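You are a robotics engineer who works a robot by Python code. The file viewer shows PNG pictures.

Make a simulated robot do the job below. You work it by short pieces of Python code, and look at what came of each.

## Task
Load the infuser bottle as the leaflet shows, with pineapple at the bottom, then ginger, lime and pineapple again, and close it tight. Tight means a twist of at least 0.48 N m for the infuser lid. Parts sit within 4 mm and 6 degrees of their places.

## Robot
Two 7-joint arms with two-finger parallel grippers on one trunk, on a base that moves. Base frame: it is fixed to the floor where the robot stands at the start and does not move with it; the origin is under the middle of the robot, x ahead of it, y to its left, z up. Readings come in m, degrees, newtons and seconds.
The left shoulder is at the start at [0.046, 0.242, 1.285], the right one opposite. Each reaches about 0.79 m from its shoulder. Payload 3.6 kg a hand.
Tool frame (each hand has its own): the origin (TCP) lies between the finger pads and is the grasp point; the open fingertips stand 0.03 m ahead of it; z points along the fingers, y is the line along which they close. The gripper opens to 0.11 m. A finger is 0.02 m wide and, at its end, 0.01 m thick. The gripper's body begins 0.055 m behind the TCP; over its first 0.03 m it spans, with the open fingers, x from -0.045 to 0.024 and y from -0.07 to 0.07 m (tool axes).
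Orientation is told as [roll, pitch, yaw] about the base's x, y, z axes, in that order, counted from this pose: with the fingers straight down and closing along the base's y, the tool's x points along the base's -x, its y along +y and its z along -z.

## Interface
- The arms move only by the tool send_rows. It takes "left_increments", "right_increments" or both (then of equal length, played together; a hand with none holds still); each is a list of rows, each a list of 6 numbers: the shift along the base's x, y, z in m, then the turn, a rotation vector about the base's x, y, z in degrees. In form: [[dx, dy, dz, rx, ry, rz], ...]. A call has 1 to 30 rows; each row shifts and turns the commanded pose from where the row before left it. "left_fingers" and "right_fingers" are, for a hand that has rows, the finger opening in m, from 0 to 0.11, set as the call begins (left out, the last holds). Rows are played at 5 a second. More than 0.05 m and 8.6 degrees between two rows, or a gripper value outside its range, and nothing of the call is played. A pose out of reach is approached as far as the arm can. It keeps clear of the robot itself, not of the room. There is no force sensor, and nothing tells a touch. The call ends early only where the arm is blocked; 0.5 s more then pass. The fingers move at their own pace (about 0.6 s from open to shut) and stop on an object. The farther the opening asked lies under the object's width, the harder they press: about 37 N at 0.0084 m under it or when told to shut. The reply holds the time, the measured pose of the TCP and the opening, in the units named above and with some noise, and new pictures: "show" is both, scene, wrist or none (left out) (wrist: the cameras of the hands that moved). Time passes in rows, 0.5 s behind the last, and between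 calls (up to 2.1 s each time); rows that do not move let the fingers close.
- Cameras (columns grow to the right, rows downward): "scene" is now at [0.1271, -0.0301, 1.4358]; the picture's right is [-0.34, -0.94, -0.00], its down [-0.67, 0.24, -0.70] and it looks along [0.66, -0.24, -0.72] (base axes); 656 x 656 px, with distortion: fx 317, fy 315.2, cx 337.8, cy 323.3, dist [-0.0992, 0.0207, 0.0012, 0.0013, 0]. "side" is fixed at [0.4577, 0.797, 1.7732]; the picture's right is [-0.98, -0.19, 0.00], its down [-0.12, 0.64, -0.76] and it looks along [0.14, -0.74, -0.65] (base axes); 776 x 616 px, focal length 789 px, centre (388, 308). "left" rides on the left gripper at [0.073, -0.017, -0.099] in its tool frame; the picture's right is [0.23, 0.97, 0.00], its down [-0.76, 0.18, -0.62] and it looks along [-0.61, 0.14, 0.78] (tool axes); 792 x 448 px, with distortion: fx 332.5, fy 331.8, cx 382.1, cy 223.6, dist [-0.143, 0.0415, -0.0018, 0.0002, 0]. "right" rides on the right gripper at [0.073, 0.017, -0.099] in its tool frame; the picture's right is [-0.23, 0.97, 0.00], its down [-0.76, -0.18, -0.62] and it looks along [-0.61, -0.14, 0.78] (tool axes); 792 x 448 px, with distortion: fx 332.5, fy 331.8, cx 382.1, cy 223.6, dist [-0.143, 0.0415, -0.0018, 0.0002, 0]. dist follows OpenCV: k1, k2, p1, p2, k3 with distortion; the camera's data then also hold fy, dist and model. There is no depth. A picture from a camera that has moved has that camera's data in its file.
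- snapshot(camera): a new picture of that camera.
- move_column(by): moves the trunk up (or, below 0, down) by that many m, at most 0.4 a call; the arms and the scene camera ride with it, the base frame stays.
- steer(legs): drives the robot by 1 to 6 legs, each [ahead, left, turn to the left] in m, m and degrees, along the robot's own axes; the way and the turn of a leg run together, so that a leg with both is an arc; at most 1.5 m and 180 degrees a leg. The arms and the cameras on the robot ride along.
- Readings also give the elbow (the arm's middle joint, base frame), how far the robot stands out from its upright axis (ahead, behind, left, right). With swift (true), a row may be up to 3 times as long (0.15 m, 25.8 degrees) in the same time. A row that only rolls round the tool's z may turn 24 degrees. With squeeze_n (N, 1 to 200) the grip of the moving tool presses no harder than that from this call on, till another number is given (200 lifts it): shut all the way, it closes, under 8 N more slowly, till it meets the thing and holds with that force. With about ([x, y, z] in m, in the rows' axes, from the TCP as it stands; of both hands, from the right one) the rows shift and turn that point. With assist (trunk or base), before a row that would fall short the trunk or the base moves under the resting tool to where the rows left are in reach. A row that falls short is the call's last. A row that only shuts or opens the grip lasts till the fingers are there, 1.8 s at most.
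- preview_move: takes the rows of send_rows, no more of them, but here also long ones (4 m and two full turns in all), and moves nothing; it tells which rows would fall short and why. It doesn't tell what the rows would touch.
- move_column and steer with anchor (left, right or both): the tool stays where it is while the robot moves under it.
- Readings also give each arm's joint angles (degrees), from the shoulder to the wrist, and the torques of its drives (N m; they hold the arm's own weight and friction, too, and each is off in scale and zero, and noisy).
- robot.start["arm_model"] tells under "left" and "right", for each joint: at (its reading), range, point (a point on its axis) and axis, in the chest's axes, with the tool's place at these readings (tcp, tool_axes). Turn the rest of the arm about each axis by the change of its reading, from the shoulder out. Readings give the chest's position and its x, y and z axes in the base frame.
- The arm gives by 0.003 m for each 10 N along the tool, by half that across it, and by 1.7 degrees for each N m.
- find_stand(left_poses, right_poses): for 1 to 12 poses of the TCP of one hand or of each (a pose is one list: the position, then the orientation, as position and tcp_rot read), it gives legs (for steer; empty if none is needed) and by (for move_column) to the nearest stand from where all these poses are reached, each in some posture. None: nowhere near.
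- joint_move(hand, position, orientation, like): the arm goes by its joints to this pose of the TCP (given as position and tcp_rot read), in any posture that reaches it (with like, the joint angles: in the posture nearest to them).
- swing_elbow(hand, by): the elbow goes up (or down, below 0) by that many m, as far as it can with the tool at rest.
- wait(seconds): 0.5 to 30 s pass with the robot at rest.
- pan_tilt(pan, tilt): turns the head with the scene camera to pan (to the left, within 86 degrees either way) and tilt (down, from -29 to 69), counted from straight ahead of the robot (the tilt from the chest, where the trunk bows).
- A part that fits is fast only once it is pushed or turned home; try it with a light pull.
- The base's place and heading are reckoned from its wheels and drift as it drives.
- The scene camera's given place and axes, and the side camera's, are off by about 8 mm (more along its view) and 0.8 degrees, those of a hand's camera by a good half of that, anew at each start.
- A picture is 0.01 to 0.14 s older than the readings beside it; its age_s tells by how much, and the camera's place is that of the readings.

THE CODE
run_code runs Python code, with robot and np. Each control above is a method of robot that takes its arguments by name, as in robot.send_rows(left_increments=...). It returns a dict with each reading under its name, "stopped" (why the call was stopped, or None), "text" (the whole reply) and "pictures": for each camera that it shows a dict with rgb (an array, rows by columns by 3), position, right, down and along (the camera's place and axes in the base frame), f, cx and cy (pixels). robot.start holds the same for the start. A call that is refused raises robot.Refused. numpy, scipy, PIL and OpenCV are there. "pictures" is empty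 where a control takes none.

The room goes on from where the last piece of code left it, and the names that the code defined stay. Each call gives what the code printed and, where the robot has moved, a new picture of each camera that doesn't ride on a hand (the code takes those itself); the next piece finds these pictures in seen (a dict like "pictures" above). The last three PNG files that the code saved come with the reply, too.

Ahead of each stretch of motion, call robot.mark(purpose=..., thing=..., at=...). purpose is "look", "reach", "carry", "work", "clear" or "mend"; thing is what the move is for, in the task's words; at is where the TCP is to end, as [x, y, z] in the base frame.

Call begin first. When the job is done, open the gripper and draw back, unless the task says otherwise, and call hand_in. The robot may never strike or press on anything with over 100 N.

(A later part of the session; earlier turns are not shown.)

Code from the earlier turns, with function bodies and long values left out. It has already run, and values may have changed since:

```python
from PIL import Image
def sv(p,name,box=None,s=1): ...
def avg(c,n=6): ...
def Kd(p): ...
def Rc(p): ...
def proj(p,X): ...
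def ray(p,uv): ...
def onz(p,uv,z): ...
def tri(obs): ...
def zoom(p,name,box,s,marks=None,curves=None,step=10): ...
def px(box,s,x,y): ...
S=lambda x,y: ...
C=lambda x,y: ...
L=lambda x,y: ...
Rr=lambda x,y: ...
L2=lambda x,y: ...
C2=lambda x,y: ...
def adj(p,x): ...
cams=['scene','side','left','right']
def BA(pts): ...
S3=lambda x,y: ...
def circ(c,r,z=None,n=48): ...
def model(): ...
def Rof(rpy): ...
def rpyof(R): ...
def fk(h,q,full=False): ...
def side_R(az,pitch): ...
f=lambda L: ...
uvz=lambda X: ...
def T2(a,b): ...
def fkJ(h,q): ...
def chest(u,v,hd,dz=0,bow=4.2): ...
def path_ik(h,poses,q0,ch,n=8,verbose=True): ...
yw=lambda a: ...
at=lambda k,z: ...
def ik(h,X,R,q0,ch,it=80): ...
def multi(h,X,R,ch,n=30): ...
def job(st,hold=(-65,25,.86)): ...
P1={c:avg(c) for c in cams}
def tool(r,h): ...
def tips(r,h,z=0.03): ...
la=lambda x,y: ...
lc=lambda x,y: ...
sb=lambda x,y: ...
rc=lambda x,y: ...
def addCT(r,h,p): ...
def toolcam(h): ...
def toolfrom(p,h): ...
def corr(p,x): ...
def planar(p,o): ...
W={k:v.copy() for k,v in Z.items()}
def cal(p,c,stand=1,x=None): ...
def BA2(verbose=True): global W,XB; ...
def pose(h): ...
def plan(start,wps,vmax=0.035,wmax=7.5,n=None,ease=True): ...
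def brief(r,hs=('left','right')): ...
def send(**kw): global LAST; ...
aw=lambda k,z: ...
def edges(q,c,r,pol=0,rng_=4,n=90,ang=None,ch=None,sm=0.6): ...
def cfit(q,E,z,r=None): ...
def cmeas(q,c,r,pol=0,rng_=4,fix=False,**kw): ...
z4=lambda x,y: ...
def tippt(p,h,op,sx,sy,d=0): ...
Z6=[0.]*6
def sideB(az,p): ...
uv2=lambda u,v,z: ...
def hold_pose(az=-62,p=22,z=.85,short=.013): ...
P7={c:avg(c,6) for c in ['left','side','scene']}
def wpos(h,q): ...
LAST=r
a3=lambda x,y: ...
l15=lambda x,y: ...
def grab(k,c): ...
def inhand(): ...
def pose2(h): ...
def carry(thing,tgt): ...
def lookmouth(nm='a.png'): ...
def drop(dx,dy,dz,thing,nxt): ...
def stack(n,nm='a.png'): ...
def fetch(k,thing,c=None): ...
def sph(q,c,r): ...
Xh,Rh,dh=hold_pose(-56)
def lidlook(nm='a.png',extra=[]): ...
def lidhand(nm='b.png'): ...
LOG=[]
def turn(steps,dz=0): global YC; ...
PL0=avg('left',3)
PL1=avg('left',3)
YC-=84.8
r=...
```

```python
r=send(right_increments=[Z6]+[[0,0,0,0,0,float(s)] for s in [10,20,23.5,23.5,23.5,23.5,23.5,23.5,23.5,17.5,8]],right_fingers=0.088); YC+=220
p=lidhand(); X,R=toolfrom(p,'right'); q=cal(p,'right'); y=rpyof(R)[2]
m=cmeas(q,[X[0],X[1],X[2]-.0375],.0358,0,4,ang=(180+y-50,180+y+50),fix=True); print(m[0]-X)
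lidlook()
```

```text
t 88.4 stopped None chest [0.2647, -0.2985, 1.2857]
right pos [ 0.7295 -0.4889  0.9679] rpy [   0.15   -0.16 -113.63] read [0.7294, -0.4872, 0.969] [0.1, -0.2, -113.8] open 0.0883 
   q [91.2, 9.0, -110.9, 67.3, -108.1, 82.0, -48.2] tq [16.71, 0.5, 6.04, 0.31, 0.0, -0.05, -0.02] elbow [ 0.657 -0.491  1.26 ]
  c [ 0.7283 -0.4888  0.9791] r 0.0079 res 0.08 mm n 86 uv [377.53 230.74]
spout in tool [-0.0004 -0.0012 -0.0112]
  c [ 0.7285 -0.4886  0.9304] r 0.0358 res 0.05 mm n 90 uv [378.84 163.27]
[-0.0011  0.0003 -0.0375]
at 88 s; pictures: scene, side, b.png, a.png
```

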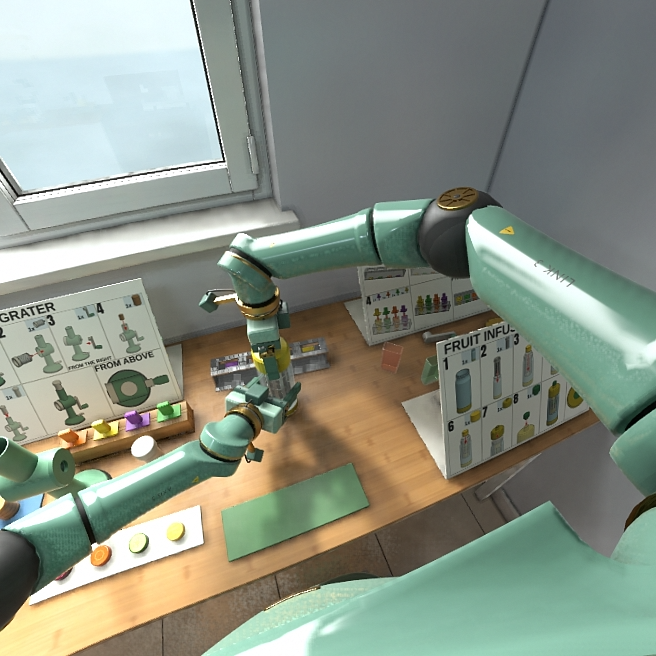

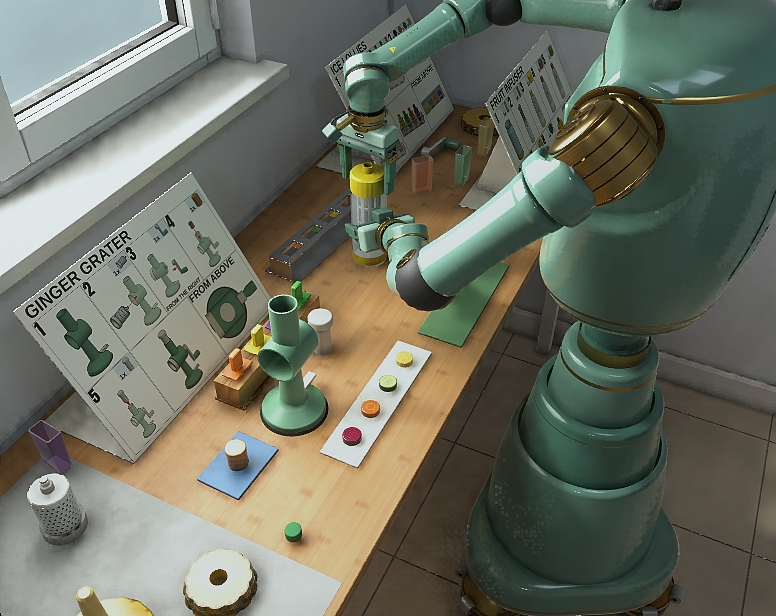

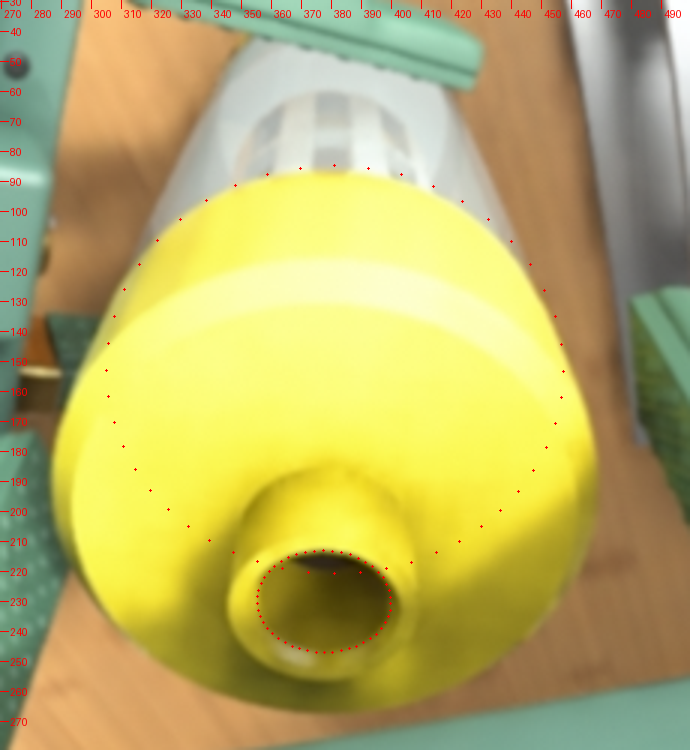

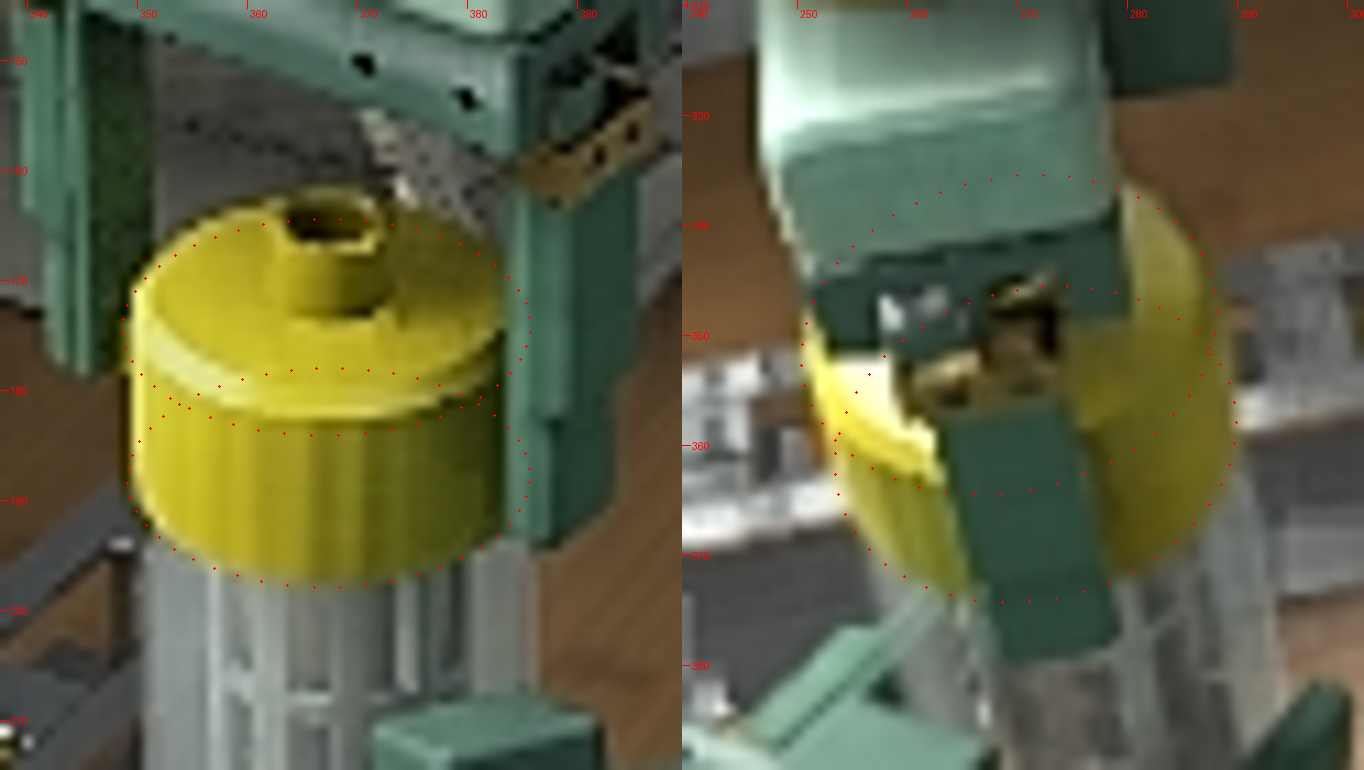

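```python
r=send(right_increments=[[-.0009,.0002,0,0,0,0],Z6],right_fingers=0.0,squeeze_n=17)
if r['right_opening']>.072: r=send(right_increments=[Z6])
while r['stopped'] is None and abs(r['right_joint torques'][6])<.22 and r['right_joint angles'][6]<146:
    r=turn([8,8.4,8],-.0003)
```

```text
t 90.0 stopped None chest [0.2648, -0.2985, 1.2857]
right pos [ 0.728  -0.4887  0.9684] rpy [   0.19    0.28 -113.52] read [0.7264, -0.4875, 0.9676] [0.2, 0.2, -113.6] open 0.0698 
   q [91.1, 9.5, -110.7, 68.1, -108.2, 81.6, -47.8] tq [16.35, 0.67, 6.18, -0.23, 0.06, 0.17, -0.08] elbow [ 0.659 -0.49   1.257]
t 91.4 stopped None chest [0.2647, -0.2985, 1.2859]
right pos [ 0.7288 -0.4884  0.9673] rpy [   0.17    0.04 -137.9 ] read [0.7266, -0.4872, 0.9673] [0.2, 0.1, -137.8] open 0.0698 
   q [89.4, 9.9, -107.7, 67.9, -111.9, 84.1, -24.2] tq [16.55, 0.88, 6.53, 0.4, 0.14, 0.04, -0.06] elbow [ 0.657 -0.492  1.251]
cmd yaw -138.20000000000002 lag 0.40 j7 tq -0.06 | left [0.7217, -0.478, 0.8499] [0.2, -67.9, -56.2] 0.0713 [12.09, -1.13, 3.52, 3.62, -0.69, -0.14, 0.26]
t 92.4 stopped None chest [0.2648, -0.2984, 1.2859]
right pos [ 0.7287 -0.4883  0.9686] rpy [   0.22    0.18 -162.48] read [0.7264, -0.487, 0.9676] [0.4, 0.2, -162.5] open 0.0698 
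   q [88.4, 10.2, -106.0, 68.1, -114.2, 85.5, 0.1] tq [15.88, 0.87, 6.68, 1.0, 0.12, 0.08, 0.07] elbow [ 0.654 -0.495  1.246]
cmd yaw -162.60000000000002 lag 0.10 j7 tq 0.07 | left [0.7217, -0.4779, 0.8503] [0.3, -68.1, -56.4] 0.0713 [12.73, -0.79, 3.33, 3.55, -0.35, -0.39, 0.24]
t 93.4 stopped None chest [0.2647, -0.2986, 1.2859]
right pos [ 0.7284 -0.4885  0.9666] rpy [  0.12   0.43 173.3 ] read [0.7259, -0.4876, 0.9674] [0.1, 0.4, 173.3] open 0.0698 
   q [87.2, 10.7, -103.9, 68.5, -116.7, 87.0, 23.8] tq [15.79, 0.03, 6.18, 0.68, 0.19, 0.27, -0.01] elbow [ 0.657 -0.495  1.242]
cmd yaw -187.00000000000003 lag 0.30 j7 tq -0.01 | left [0.7211, -0.4783, 0.8496] [0.8, -68.0, -57.0] 0.0713 [12.71, -0.49, 3.85, 2.97, -0.29, -0.48, 0.32]
t 94.4 stopped None chest [0.2648, -0.2985, 1.2859]
right pos [ 0.7279 -0.489   0.969 ] rpy [  0.     0.16 148.96] read [0.7261, -0.4872, 0.9671] [0.0, 0.2, 148.8] open 0.0698 
   q [85.9, 10.8, -101.7, 68.1, -119.2, 88.9, 47.2] tq [15.78, -0.12, 5.94, 0.89, 0.28, 0.23, -0.01] elbow [ 0.653 -0.496  1.235]
cmd yaw -211.40000000000003 lag 0.20 j7 tq -0.01 | left [0.7213, -0.4779, 0.8495] [0.6, -68.1, -56.6] 0.0713 [12.69, -0.5, 4.02, 3.65, -0.51, -0.34, 0.33]
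t 95.4 stopped None chest [0.2648, -0.2984, 1.2859]
right pos [ 0.7254 -0.4879  0.9677] rpy [ -0.06   0.2  124.39] read [0.7271, -0.4875, 0.9667] [0.0, 0.3, 124.4] open 0.0698 
   q [84.5, 11.0, -99.3, 68.1, -122.0, 90.9, 70.9] tq [15.67, 0.5, 6.82, 1.83, 0.26, 0.13, 0.05] elbow [ 0.654 -0.5    1.23 ]
cmd yaw -235.80000000000004 lag 0.20 j7 tq 0.05 | left [0.7213, -0.4778, 0.8497] [0.4, -68.2, -56.5] 0.0713 [12.89, -0.54, 3.55, 3.7, -0.5, -0.32, 0.29]
t 96.4 stopped None chest [0.2648, -0.2986, 1.2859]
right pos [ 0.7264 -0.4881  0.9677] rpy [ -0.07   0.05 100.07] read [0.7275, -0.4876, 0.9663] [0.0, 0.1, 100.0] open 0.0698 
   q [83.0, 11.1, -96.6, 67.8, -124.9, 92.9, 94.0] tq [16.02, -0.21, 6.19, 1.65, 0.22, 0.22, 0.07] elbow [ 0.651 -0.501  1.22 ]
cmd yaw -260.20000000000005 lag 0.20 j7 tq 0.07 | left [0.7215, -0.4778, 0.8496] [0.3, -68.0, -56.3] 0.0713 [12.95, -1.03, 3.7, 3.87, -0.36, -0.34, 0.2]
t 97.3 stopped None chest [0.2646, -0.2987, 1.2859]
right pos [ 0.7255 -0.4887  0.9677] rpy [-0.19 -0.05 75.64] read [0.7278, -0.4869, 0.9675] [-0.2, 0.0, 75.5] open 0.0698 
   q [81.3, 11.4, -93.7, 67.9, -128.3, 95.1, 117.4] tq [15.84, -0.08, 6.21, 2.11, 0.15, 0.3, 0.07] elbow [ 0.649 -0.5    1.216]
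cmd yaw -284.6 lag 0.10 j7 tq 0.07 | left [0.7214, -0.4781, 0.8497] [0.3, -68.0, -56.3] 0.0713 [12.59, -1.08, 3.77, 3.45, -0.43, -0.34, 0.25]
t 98.5 stopped None chest [0.2649, -0.2985, 1.2859]
right pos [ 0.7256 -0.4886  0.9673] rpy [-0.14 -0.18 51.28] read [0.7279, -0.4869, 0.967] [-0.1, -0.1, 51.2] open 0.0698 
   q [79.5, 11.5, -90.7, 67.9, -131.8, 97.4, 140.3] tq [15.59, 0.29, 6.79, 2.4, 0.27, 0.1, 0.07] elbow [ 0.647 -0.5    1.208]
cmd yaw -309.0 lag 0.20 j7 tq 0.07 | left [0.7214, -0.478, 0.8494] [0.3, -67.9, -56.4] 0.0713 [12.88, -1.4, 3.59, 3.26, -0.47, -0.33, 0.24]
t 99.4 stopped None chest [0.2649, -0.2985, 1.2859]
right pos [ 0.7263 -0.489   0.9663] rpy [-0.14 -0.07 28.07] read [0.7281, -0.486, 0.9663] [0.0, 0.0, 28.0] open 0.0698 
   q [77.8, 11.3, -87.7, 67.8, -135.5, 100.0, 161.9] tq [16.13, 0.08, 6.39, 1.66, 0.37, 0.34, 0.6] elbow [ 0.645 -0.498  1.198]
cmd yaw -333.4 lag 1.40 j7 tq 0.6 | left [0.7207, -0.4768, 0.8506] [0.0, -67.9, -57.1] 0.0713 [12.61, -1.71, 4.06, 3.65, -0.39, -0.52, 0.39]
at 99 s; pictures: scene, side
```

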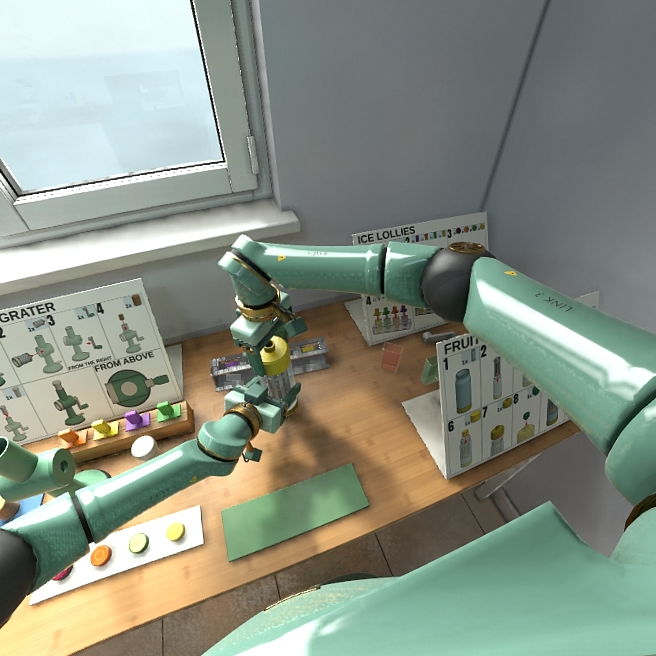

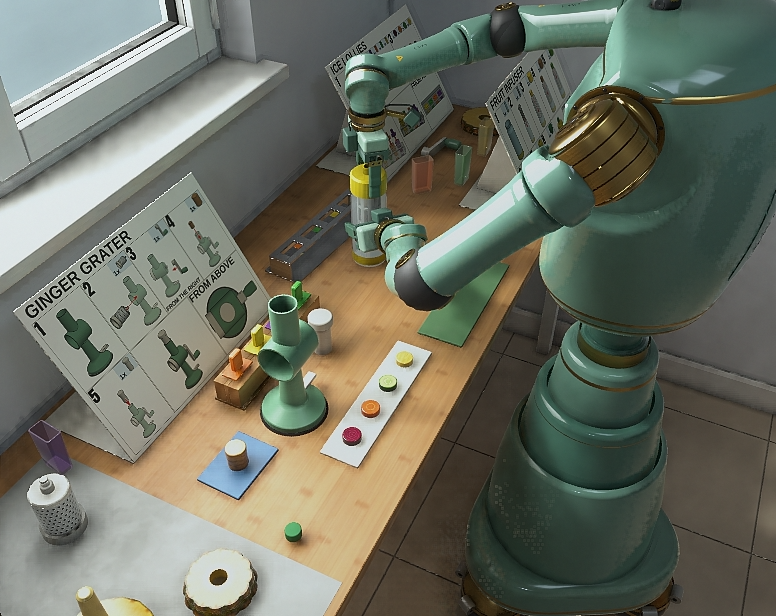

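```python
PL2=avg('left',3); PR2=avg('right',3)
r=send(right_increments=[[0,0,0,0,0,-2.5],[0,0,0,0,0,-2.5]],squeeze_n=24); YC-=5
print('lag',((r['right_tcp_rot'][2]-YC+180)%360)-180,r['left_tcp_rot'],r['left_joint torques'])
PL3=avg('left',3); PR3=avg('right',3)
Image.fromarray(np.vstack([np.hstack([PL1['rgb'][0:320,250:560],PL2['rgb'][0:320,250:560],PL3['rgb'][0:320,250:560]])])).resize((1860,640)).save('c.png')
lidlook()
```

```text
t 100.0 stopped None chest [0.2646, -0.2983, 1.2859]
right pos [ 0.7259 -0.4878  0.9669] rpy [-0.11  0.09 23.32] read [0.7278, -0.4861, 0.9663] [0.0, 0.0, 23.2] open 0.0697 
   q [77.4, 11.3, -87.1, 67.7, -136.2, 100.5, 166.2] tq [15.46, -0.31, 6.96, 1.58, 0.38, 0.51, 0.9] elbow [ 0.645 -0.497  1.198]
lag 1.599999999999909 [-0.3, -67.9, -57.4] [13.69, -1.57, 4.02, 3.41, -0.32, -0.72, 0.41]
at 100 s; pictures: scene, side, c.png, a.png
```

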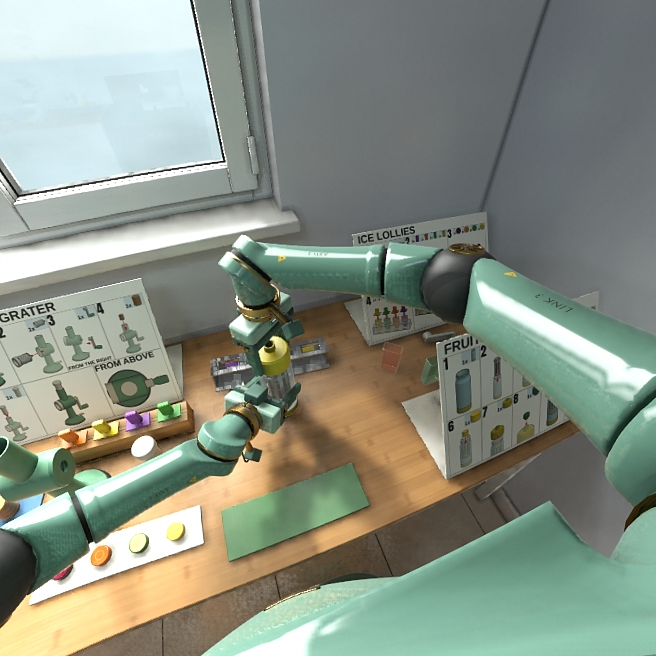

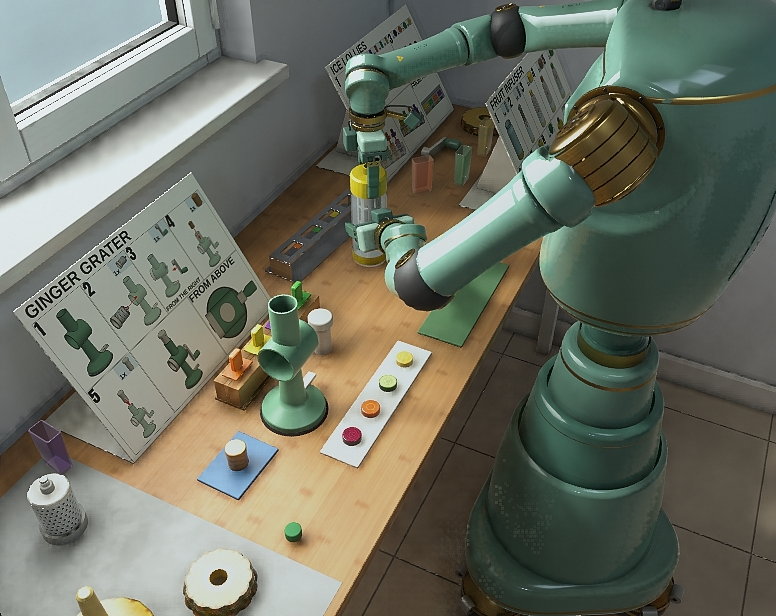

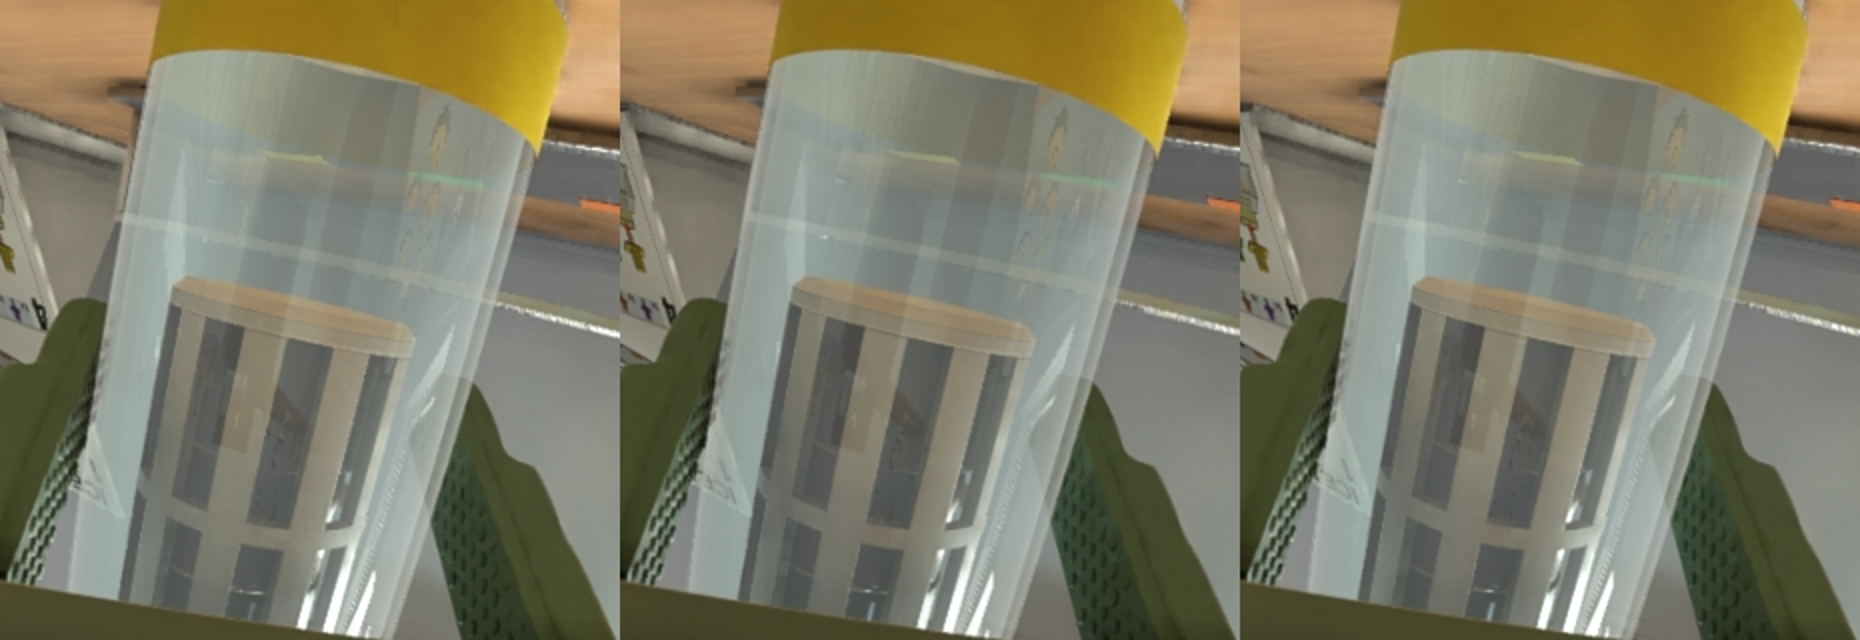

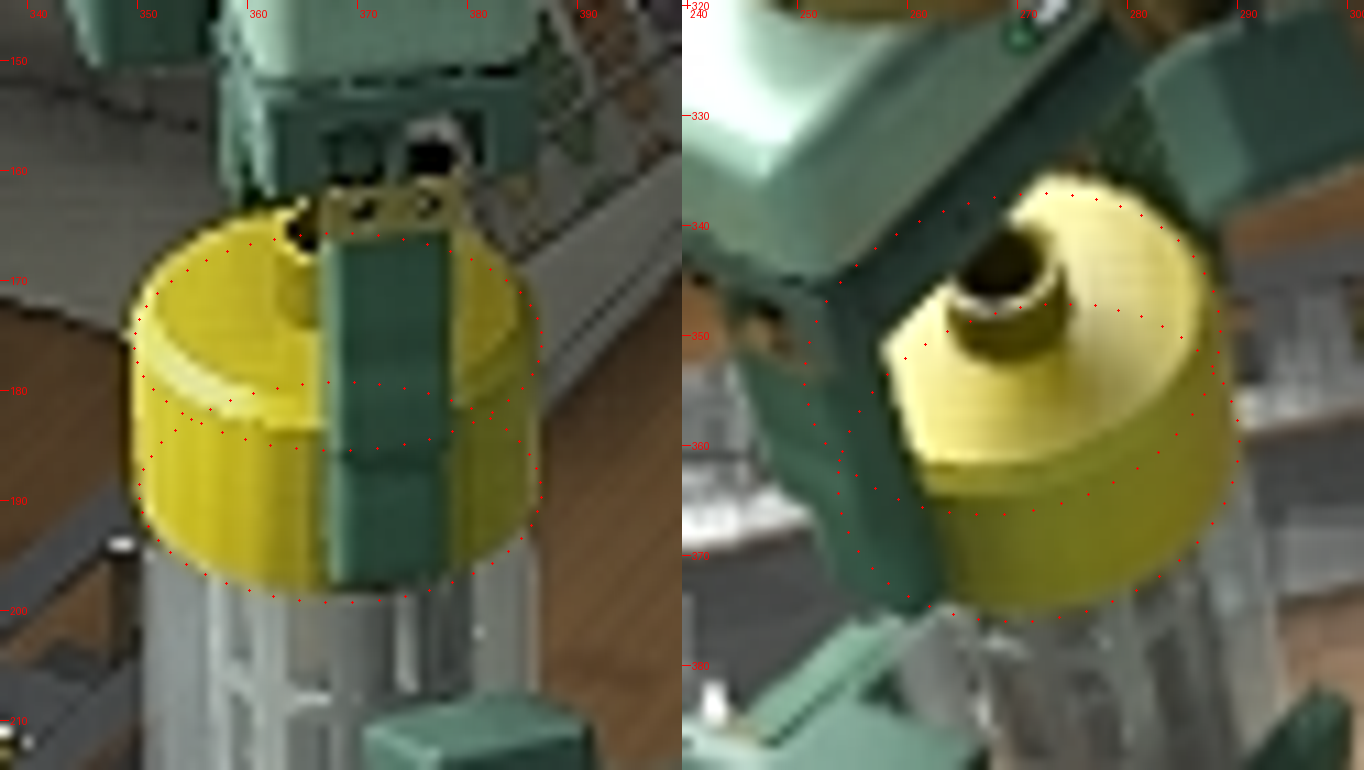

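```python
CH=(np.array(LAST['chest position']),np.array(LAST['chest axes']).T)
q=cal(P7['left'],'left'); c=W['cap']; zoom(q,'a.png',(665,65,745,135),10,curves=[proj(q,circ(c,.013)),proj(q,circ(c,.013,.7625))])
XL=pose2('left'); XR=pose2('right')
YCAP=-22
wl=[(XL[0]-.075*dh+[0,0,.005],Rh),(uv2(.675,-.06,.90),sideB(-48,55)),(uv2(.605,.11,.895),yw(-38)),(uv2(.615,.27,.875),yw(-27)),(aw('cap',.84),yw(YCAP))]
wr=[(XR[0]+[0,0,.06],yw(27)),(uv2(.74,-.39,1.09),yw(60)),(uv2(.66,-.47,1.12),yw(95))]
rl=plan(XL,wl,vmax=.04,wmax=8.2); rr=plan(XR,wr,vmax=.03); 
rr=rr+[Z6]*(len(rl)-len(rr)); print(len(rl),len(rr),np.abs(rl).max(0),np.abs(rr).max(0))
print(robot.preview_move(left_increments=rl+[[0,0,-.045,0,0,0]],right_increments=rr+[Z6])['text'])
path_ik('left',[('w',a,b) for a,b in wl],LAST['left_joint angles'],CH);
```

```text
21 21 [0.0178 0.0384 0.0127 6.1157 5.5725 2.7449] [0.0218 0.0155 0.0274 0.0281 0.008  6.8475]
every row is in reach
w          [ 22.  22. -61.  89. -18. -21.  59.] e=0.0000 max 0.0000 elbow [0.46 0.12 1.  ] d=0.468
w          [ 19.  50. -55. 127.  40. -71.  54.] e=0.0000 max 0.0000 elbow [0.43 0.25 1.08] d=0.322
w          [ 28.  73. -60. 125.  81. -87.  56.] e=0.0000 max 0.0000 elbow [0.42 0.31 1.19] d=0.329
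w          [ 18.  85. -53. 103.  91. -63.  28.] e=0.0000 max 0.0000 elbow [0.39 0.33 1.24] d=0.419
w          [ 11.  76. -40.  77. 100. -65.   7.] e=0.0000 max 0.0000 elbow [0.4  0.32 1.2 ] d=0.506
at 100 s; pictures: scene, side, a.png
```

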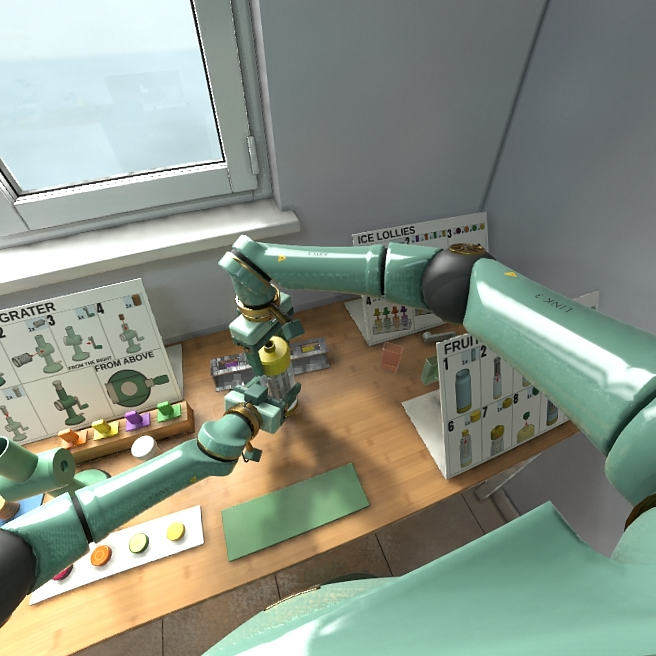

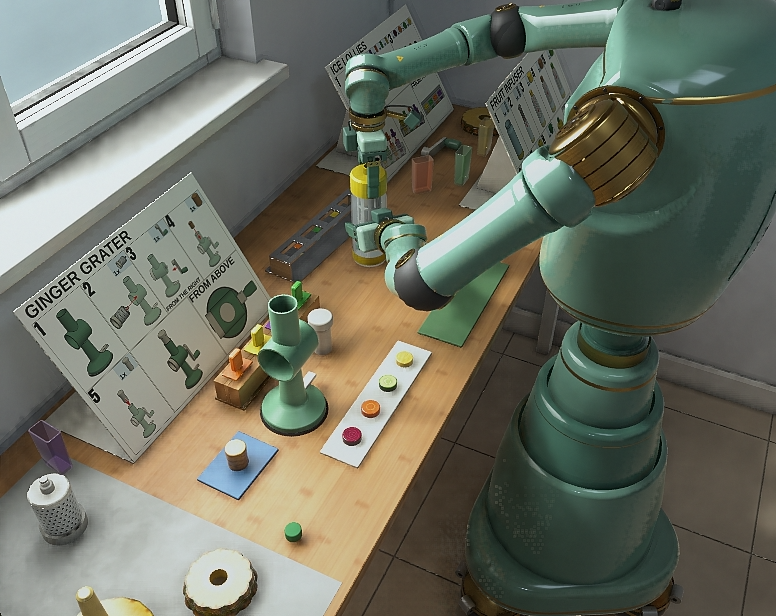

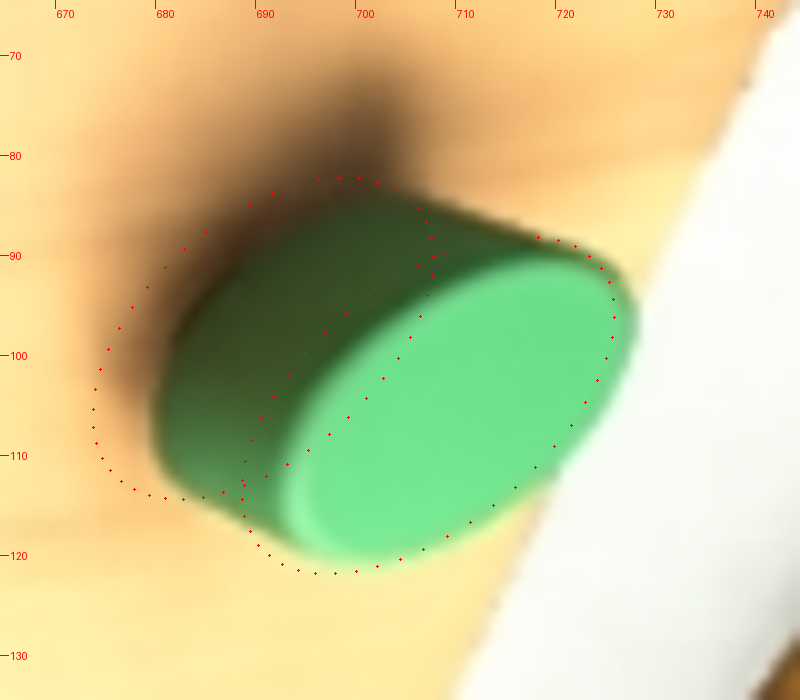

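```python
back=[(aw('cap',.795),yw(YCAP)),(aw('cap',.90),None),(uv2(.63,.22,1.03),yw(-26)),(uv2(.72,-.08,1.06),yw(-30)),(aw('mouth',1.035),yw(-32)),(aw('mouth',.998),None)]
rows=plan(XL,wl+back,vmax=.07,wmax=14,ease=False); pv=robot.preview_move(left_increments=rows)['text']; print(len(rows),pv)
if pv.startswith('every'):
    robot.mark(purpose='clear',thing='infuser lid and bottle',at=[float(v) for v in wr[-1][0]])
    k=7
    r=send(left_increments=[Z6,Z6]+rl[:k],right_increments=[Z6,Z6]+rr[:k],left_fingers=0.10,right_fingers=0.09)
    if r['stopped'] is None:
        robot.mark(purpose='reach',thing='spout cap',at=[float(v) for v in aw('cap',.796)])
        r=send(left_increments=rl[k:],right_increments=rr[k:],left_fingers=0.046)
    P15={c:avg(c,5) for c in cams}
    q=cal(P15['left'],'left'); X,R=toolfrom(P15['left'],'left')
    m=cmeas(q,W['cap'],.0125,-1,5,ch=[0,1,0]); print(m[0]-X)
    zoom(q,'a.png',(320,80,460,220),6,curves=[proj(q,circ(m[0],m[1])),proj(q,circ(m[0],.0125,.7635))])
    ims=[]; sp=np.array([.728,-.488,.979]); cs=[circ(sp,.0079,n=20),circ(sp,.011,n=24),circ(sp,.0358,.9295),circ(sp,.036,.762)]
    for c,box,s in [('side',(338,150,400,275),8),('scene',(240,320,310,445),8)]:
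        q=cal(P15[c],c); zoom(q,'b.png',box,s,curves=[proj(q,k) for k in cs]); ims.append(np.array(Image.open('b.png')))
    Image.fromarray(np.hstack(ims)).save('b.png')
```

```text
25 left hand would fall short: row 23, 24, 25 (row 23: the arm would meet the other arm; short by 0.01 m and 0.0 degrees; the last pose is in reach with the trunk moved by -0.2 m; with assist the robot looks for a place from which the rows are in reach)
at 100 s; pictures: scene, side
```

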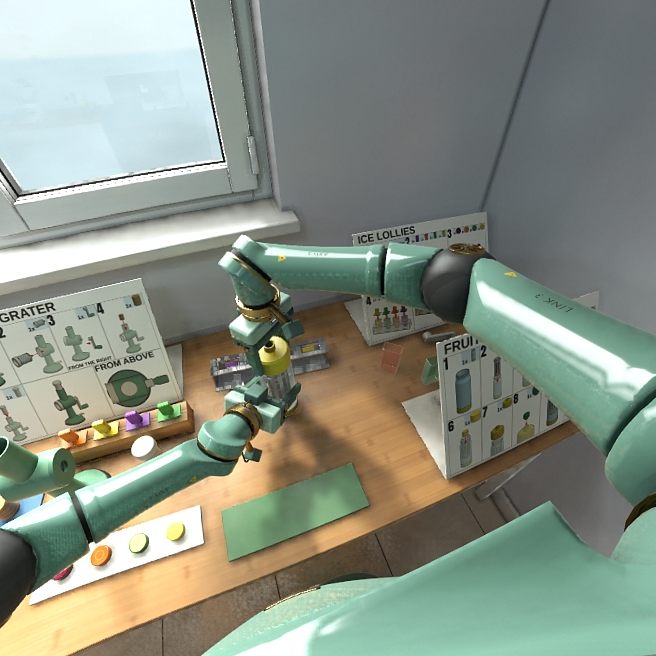

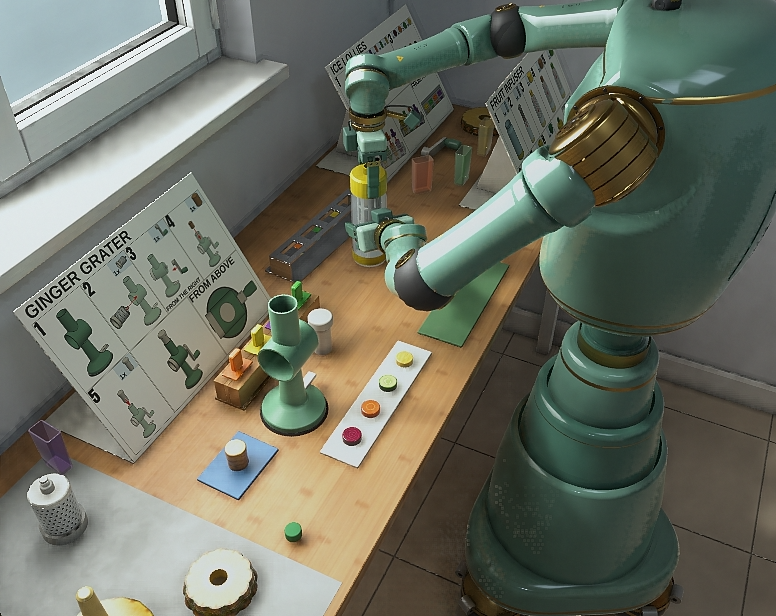

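```python
r2=[x for x in rr if x!=Z6]; r2=r2+[Z6]*(len(rows)-len(r2))
pv=robot.preview_move(left_increments=rows,right_increments=r2)['text']; print(len(rows),pv)
if pv.startswith('every'):
    robot.mark(purpose='clear',thing='infuser lid and bottle',at=[float(v) for v in wr[-1][0]])
    k=7
    r=send(left_increments=[Z6,Z6]+rl[:k],right_increments=[Z6,Z6]+rr[:k],left_fingers=0.10,right_fingers=0.09)
    if r['stopped'] is None:
        robot.mark(purpose='reach',thing='spout cap',at=[float(v) for v in aw('cap',.796)])
        r=send(left_increments=rl[k:],right_increments=rr[k:],left_fingers=0.046)
    P15={c:avg(c,5) for c in cams}
    q=cal(P15['left'],'left'); X,R=toolfrom(P15['left'],'left')
    m=cmeas(q,W['cap'],.0125,0,5); print(m[0]-X)
    zoom(q,'a.png',(320,80,460,220),6,curves=[proj(q,circ(m[0],m[1])),proj(q,circ(m[0],.0125,.7635))])
    ims=[]; sp=np.array([.728,-.488,.979]); cs=[circ(sp,.0079,n=20),circ(sp,.011,n=24),circ(sp,.0358,.9295),circ(sp,.036,.762)]
    for c,box,s in [('side',(338,150,400,275),8),('scene',(240,320,310,445),8)]:
        q=cal(P15[c],c); zoom(q,'b.png',box,s,curves=[proj(q,k) for k in cs]); ims.append(np.array(Image.open('b.png')))
    Image.fromarray(np.hstack(ims)).save('b.png')
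```

```text
25 every row is in reach
t 102.6 stopped None chest [0.2648, -0.2982, 1.2859]
left pos [ 0.6445 -0.2707  0.8952] rpy [  0.63 -43.07 -48.74] read [0.6436, -0.2709, 0.8949] [0.6, -43.0, -48.7] open 0.1001 
   q [51.6, 50.4, -96.2, 122.2, 18.8, -59.1, 84.2] tq [8.56, 3.8, 2.73, 3.23, -0.44, 0.05, 0.11] elbow [0.521 0.243 1.135]
right pos [ 0.6534 -0.5432  1.0763] rpy [ 0.2  -0.24 46.52] read [0.654, -0.5425, 1.0759] [0.2, -0.2, 46.6] open 0.0895 
   q [89.8, 30.8, -87.8, 97.2, -129.0, 109.8, 148.1] tq [14.85, 0.64, 7.01, 1.0, 0.04, -0.02, -0.04] elbow [ 0.625 -0.6    1.264]
t 106.4 stopped None chest [0.2643, -0.2982, 1.2859]
left pos [0.7043 0.1884 0.8407] rpy [  1.33   0.01 -21.75] read [0.7046, 0.1873, 0.8393] [1.3, 0.0, -21.8] open 0.0462 
   q [63.4, 79.6, -105.8, 77.4, 107.0, -50.9, 5.5] tq [6.17, 9.21, 2.47, -1.43, -0.16, 0.08, 0.18] elbow [0.431 0.325 1.237]
right pos [ 0.5133 -0.6292  1.1207] rpy [ 0.12  0.02 93.36] read [0.5142, -0.6259, 1.12] [0.1, 0.1, 93.3] open 0.0895 
   q [100.2, 60.8, -91.8, 128.3, -121.5, 111.0, 101.9] tq [9.25, -0.32, 6.18, 0.11, -0.13, -0.17, -0.02] elbow [ 0.521 -0.722  1.304]
  c [0.7039 0.1918 0.7794] r 0.0120 res 0.14 mm n 85 uv [389.31 154.65]
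[-0.0004  0.0034 -0.0614]
at 106 s; pictures: scene, side, a.png, b.png
```

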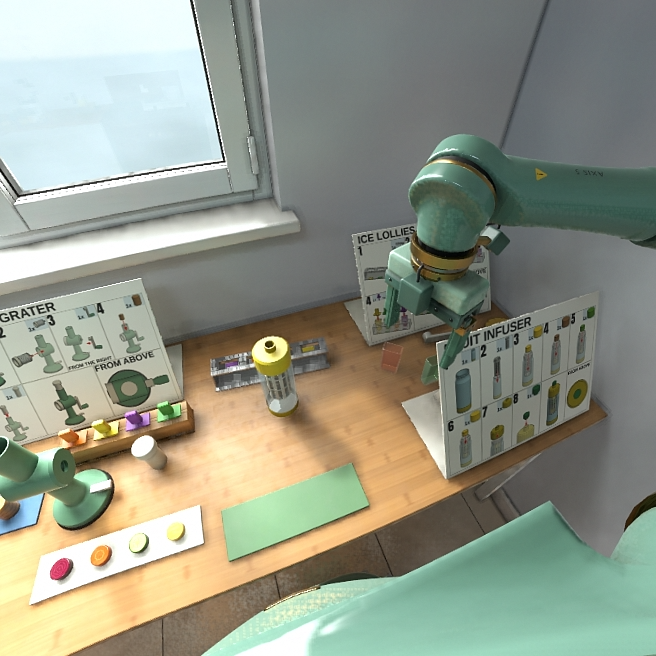

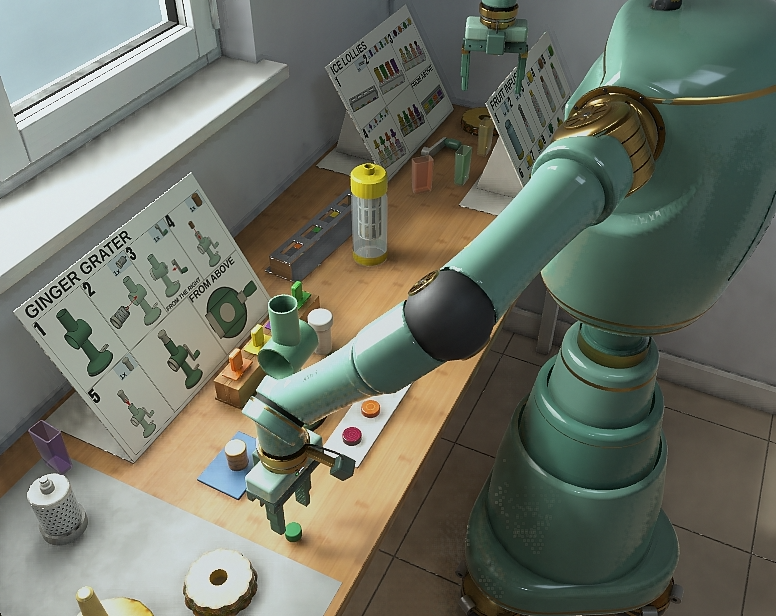

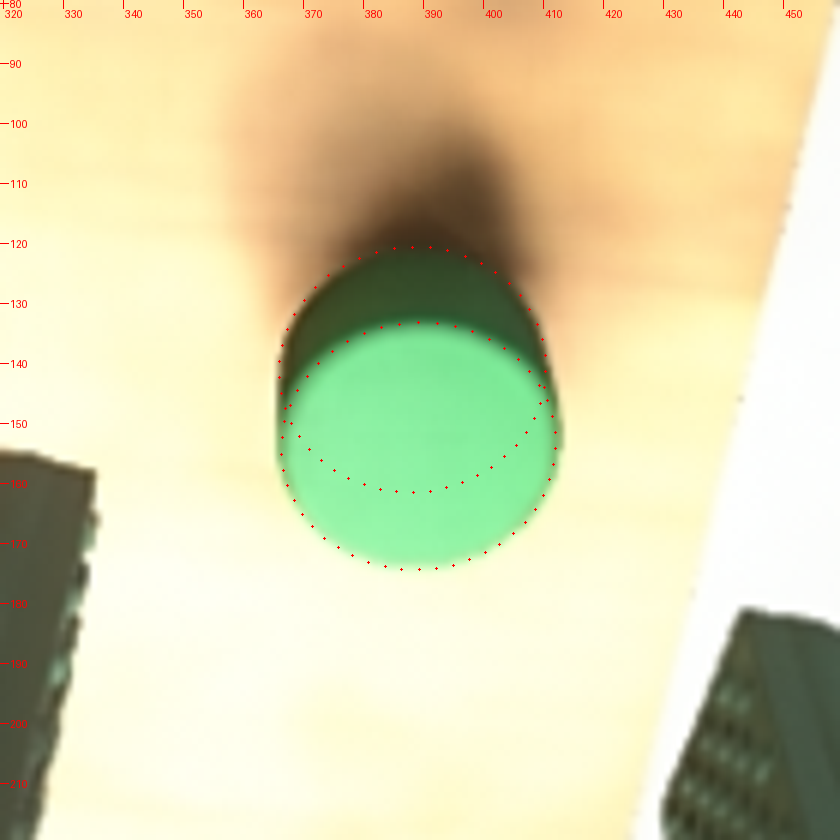

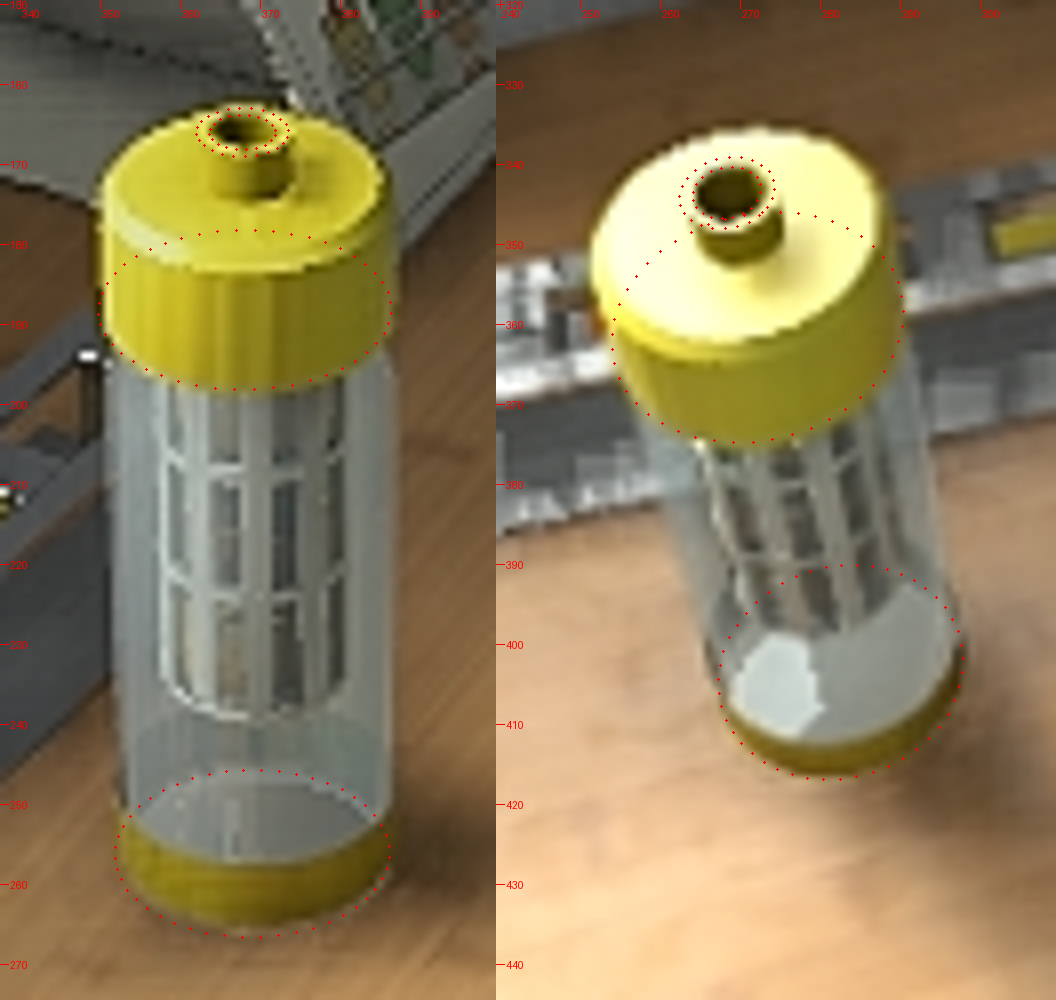

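```python
qs=cal(P1['side'],'side'); q7=cal(P7['left'],'left'); q=cal(P15['left'],'left')
ms_=cmeas(qs,[.7039,.1905,.779],.012,0,1.5); m7=cmeas(q7,[.7039,.1905,.779],.012,0,3)
cp,e=tri([(qs,ms_[2]),(q7,m7[2]),(q,m[2])]); print(cp,e)
c=onz(q,m[2],min(max(cp[2],.7775),.7795)); print(c)
rows=plan(pose('left'),[(np.array([c[0],c[1],c[2]+.0185]),yw(YCAP))],n=5)
r=send(left_increments=rows)
pa=avg('left',3); q=cal(pa,'left'); X,R=toolfrom(pa,'left'); mm_=cmeas(q,c,.012,0,5); print(R.T@(mm_[0]-X))
r=send(left_increments=[Z6],left_fingers=0.0,squeeze_n=30)
P16={c_:avg(c_,4) for c_ in ['left','side']}
q=cal(P16['left'],'left'); X,R=toolfrom(P16['left'],'left'); mm_=cmeas(q,X+[0,0,-.0185],.012,0,5); print(R.T@(mm_[0]-X))
zoom(q,'a.png',(320,120,460,250),7,curves=[proj(q,circ(mm_[0],mm_[1])),proj(q,circ(mm_[0],.0125,mm_[0][2]-.016))])
zoom(P16['side'],'b.png',(265,495,325,560),12)
```

```text
c [0.7031 0.1883 0.779 ] r 0.0120 res 0.26 mm n 84 uv [292.68 528.75]
  c [0.7044 0.1915 0.779 ] r 0.0122 res 0.13 mm n 87 uv [709.92 105.55]
[0.7028 0.1905 0.7813] [[-0.3, 0.5], [1.3, -0.5], [-2.5, 0.1]]
[0.7038 0.1918 0.7795]
t 107.6 stopped None chest [0.2645, -0.2983, 1.2859]
left pos [0.705  0.1911 0.7976] rpy [  0.33  -0.07 -21.79] read [0.703, 0.1904, 0.7961] [0.3, -0.1, -21.8] open 0.0462 
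   q [56.7, 73.1, -105.3, 67.4, 113.6, -44.8, -3.6] tq [6.19, 11.16, 1.68, -2.12, -0.12, 0.13, 0.11] elbow [0.449 0.31  1.208]
  c [0.7049 0.1912 0.7795] r 0.0120 res 0.14 mm n 84 uv [386.02 203.46]
[ 0.0002 -0.      0.0181]
t 108.6 stopped None chest [0.2644, -0.2982, 1.2859]
left pos [0.7045 0.1911 0.7977] rpy [  0.35  -0.04 -21.77] read [0.7026, 0.1904, 0.7962] [0.3, -0.1, -21.8] open 0.0242 
   q [56.6, 73.2, -105.2, 67.5, 113.4, -44.8, -3.4] tq [6.25, 10.08, 1.44, -1.87, -0.15, 0.11, 0.18] elbow [0.449 0.31  1.208]
  c [0.7053 0.1906 0.7792] r 0.0119 res 0.15 mm n 84 uv [384.86 204.99]
[-0.001  -0.0003  0.0185]
at 109 s; pictures: scene, side, a.png, b.png
```

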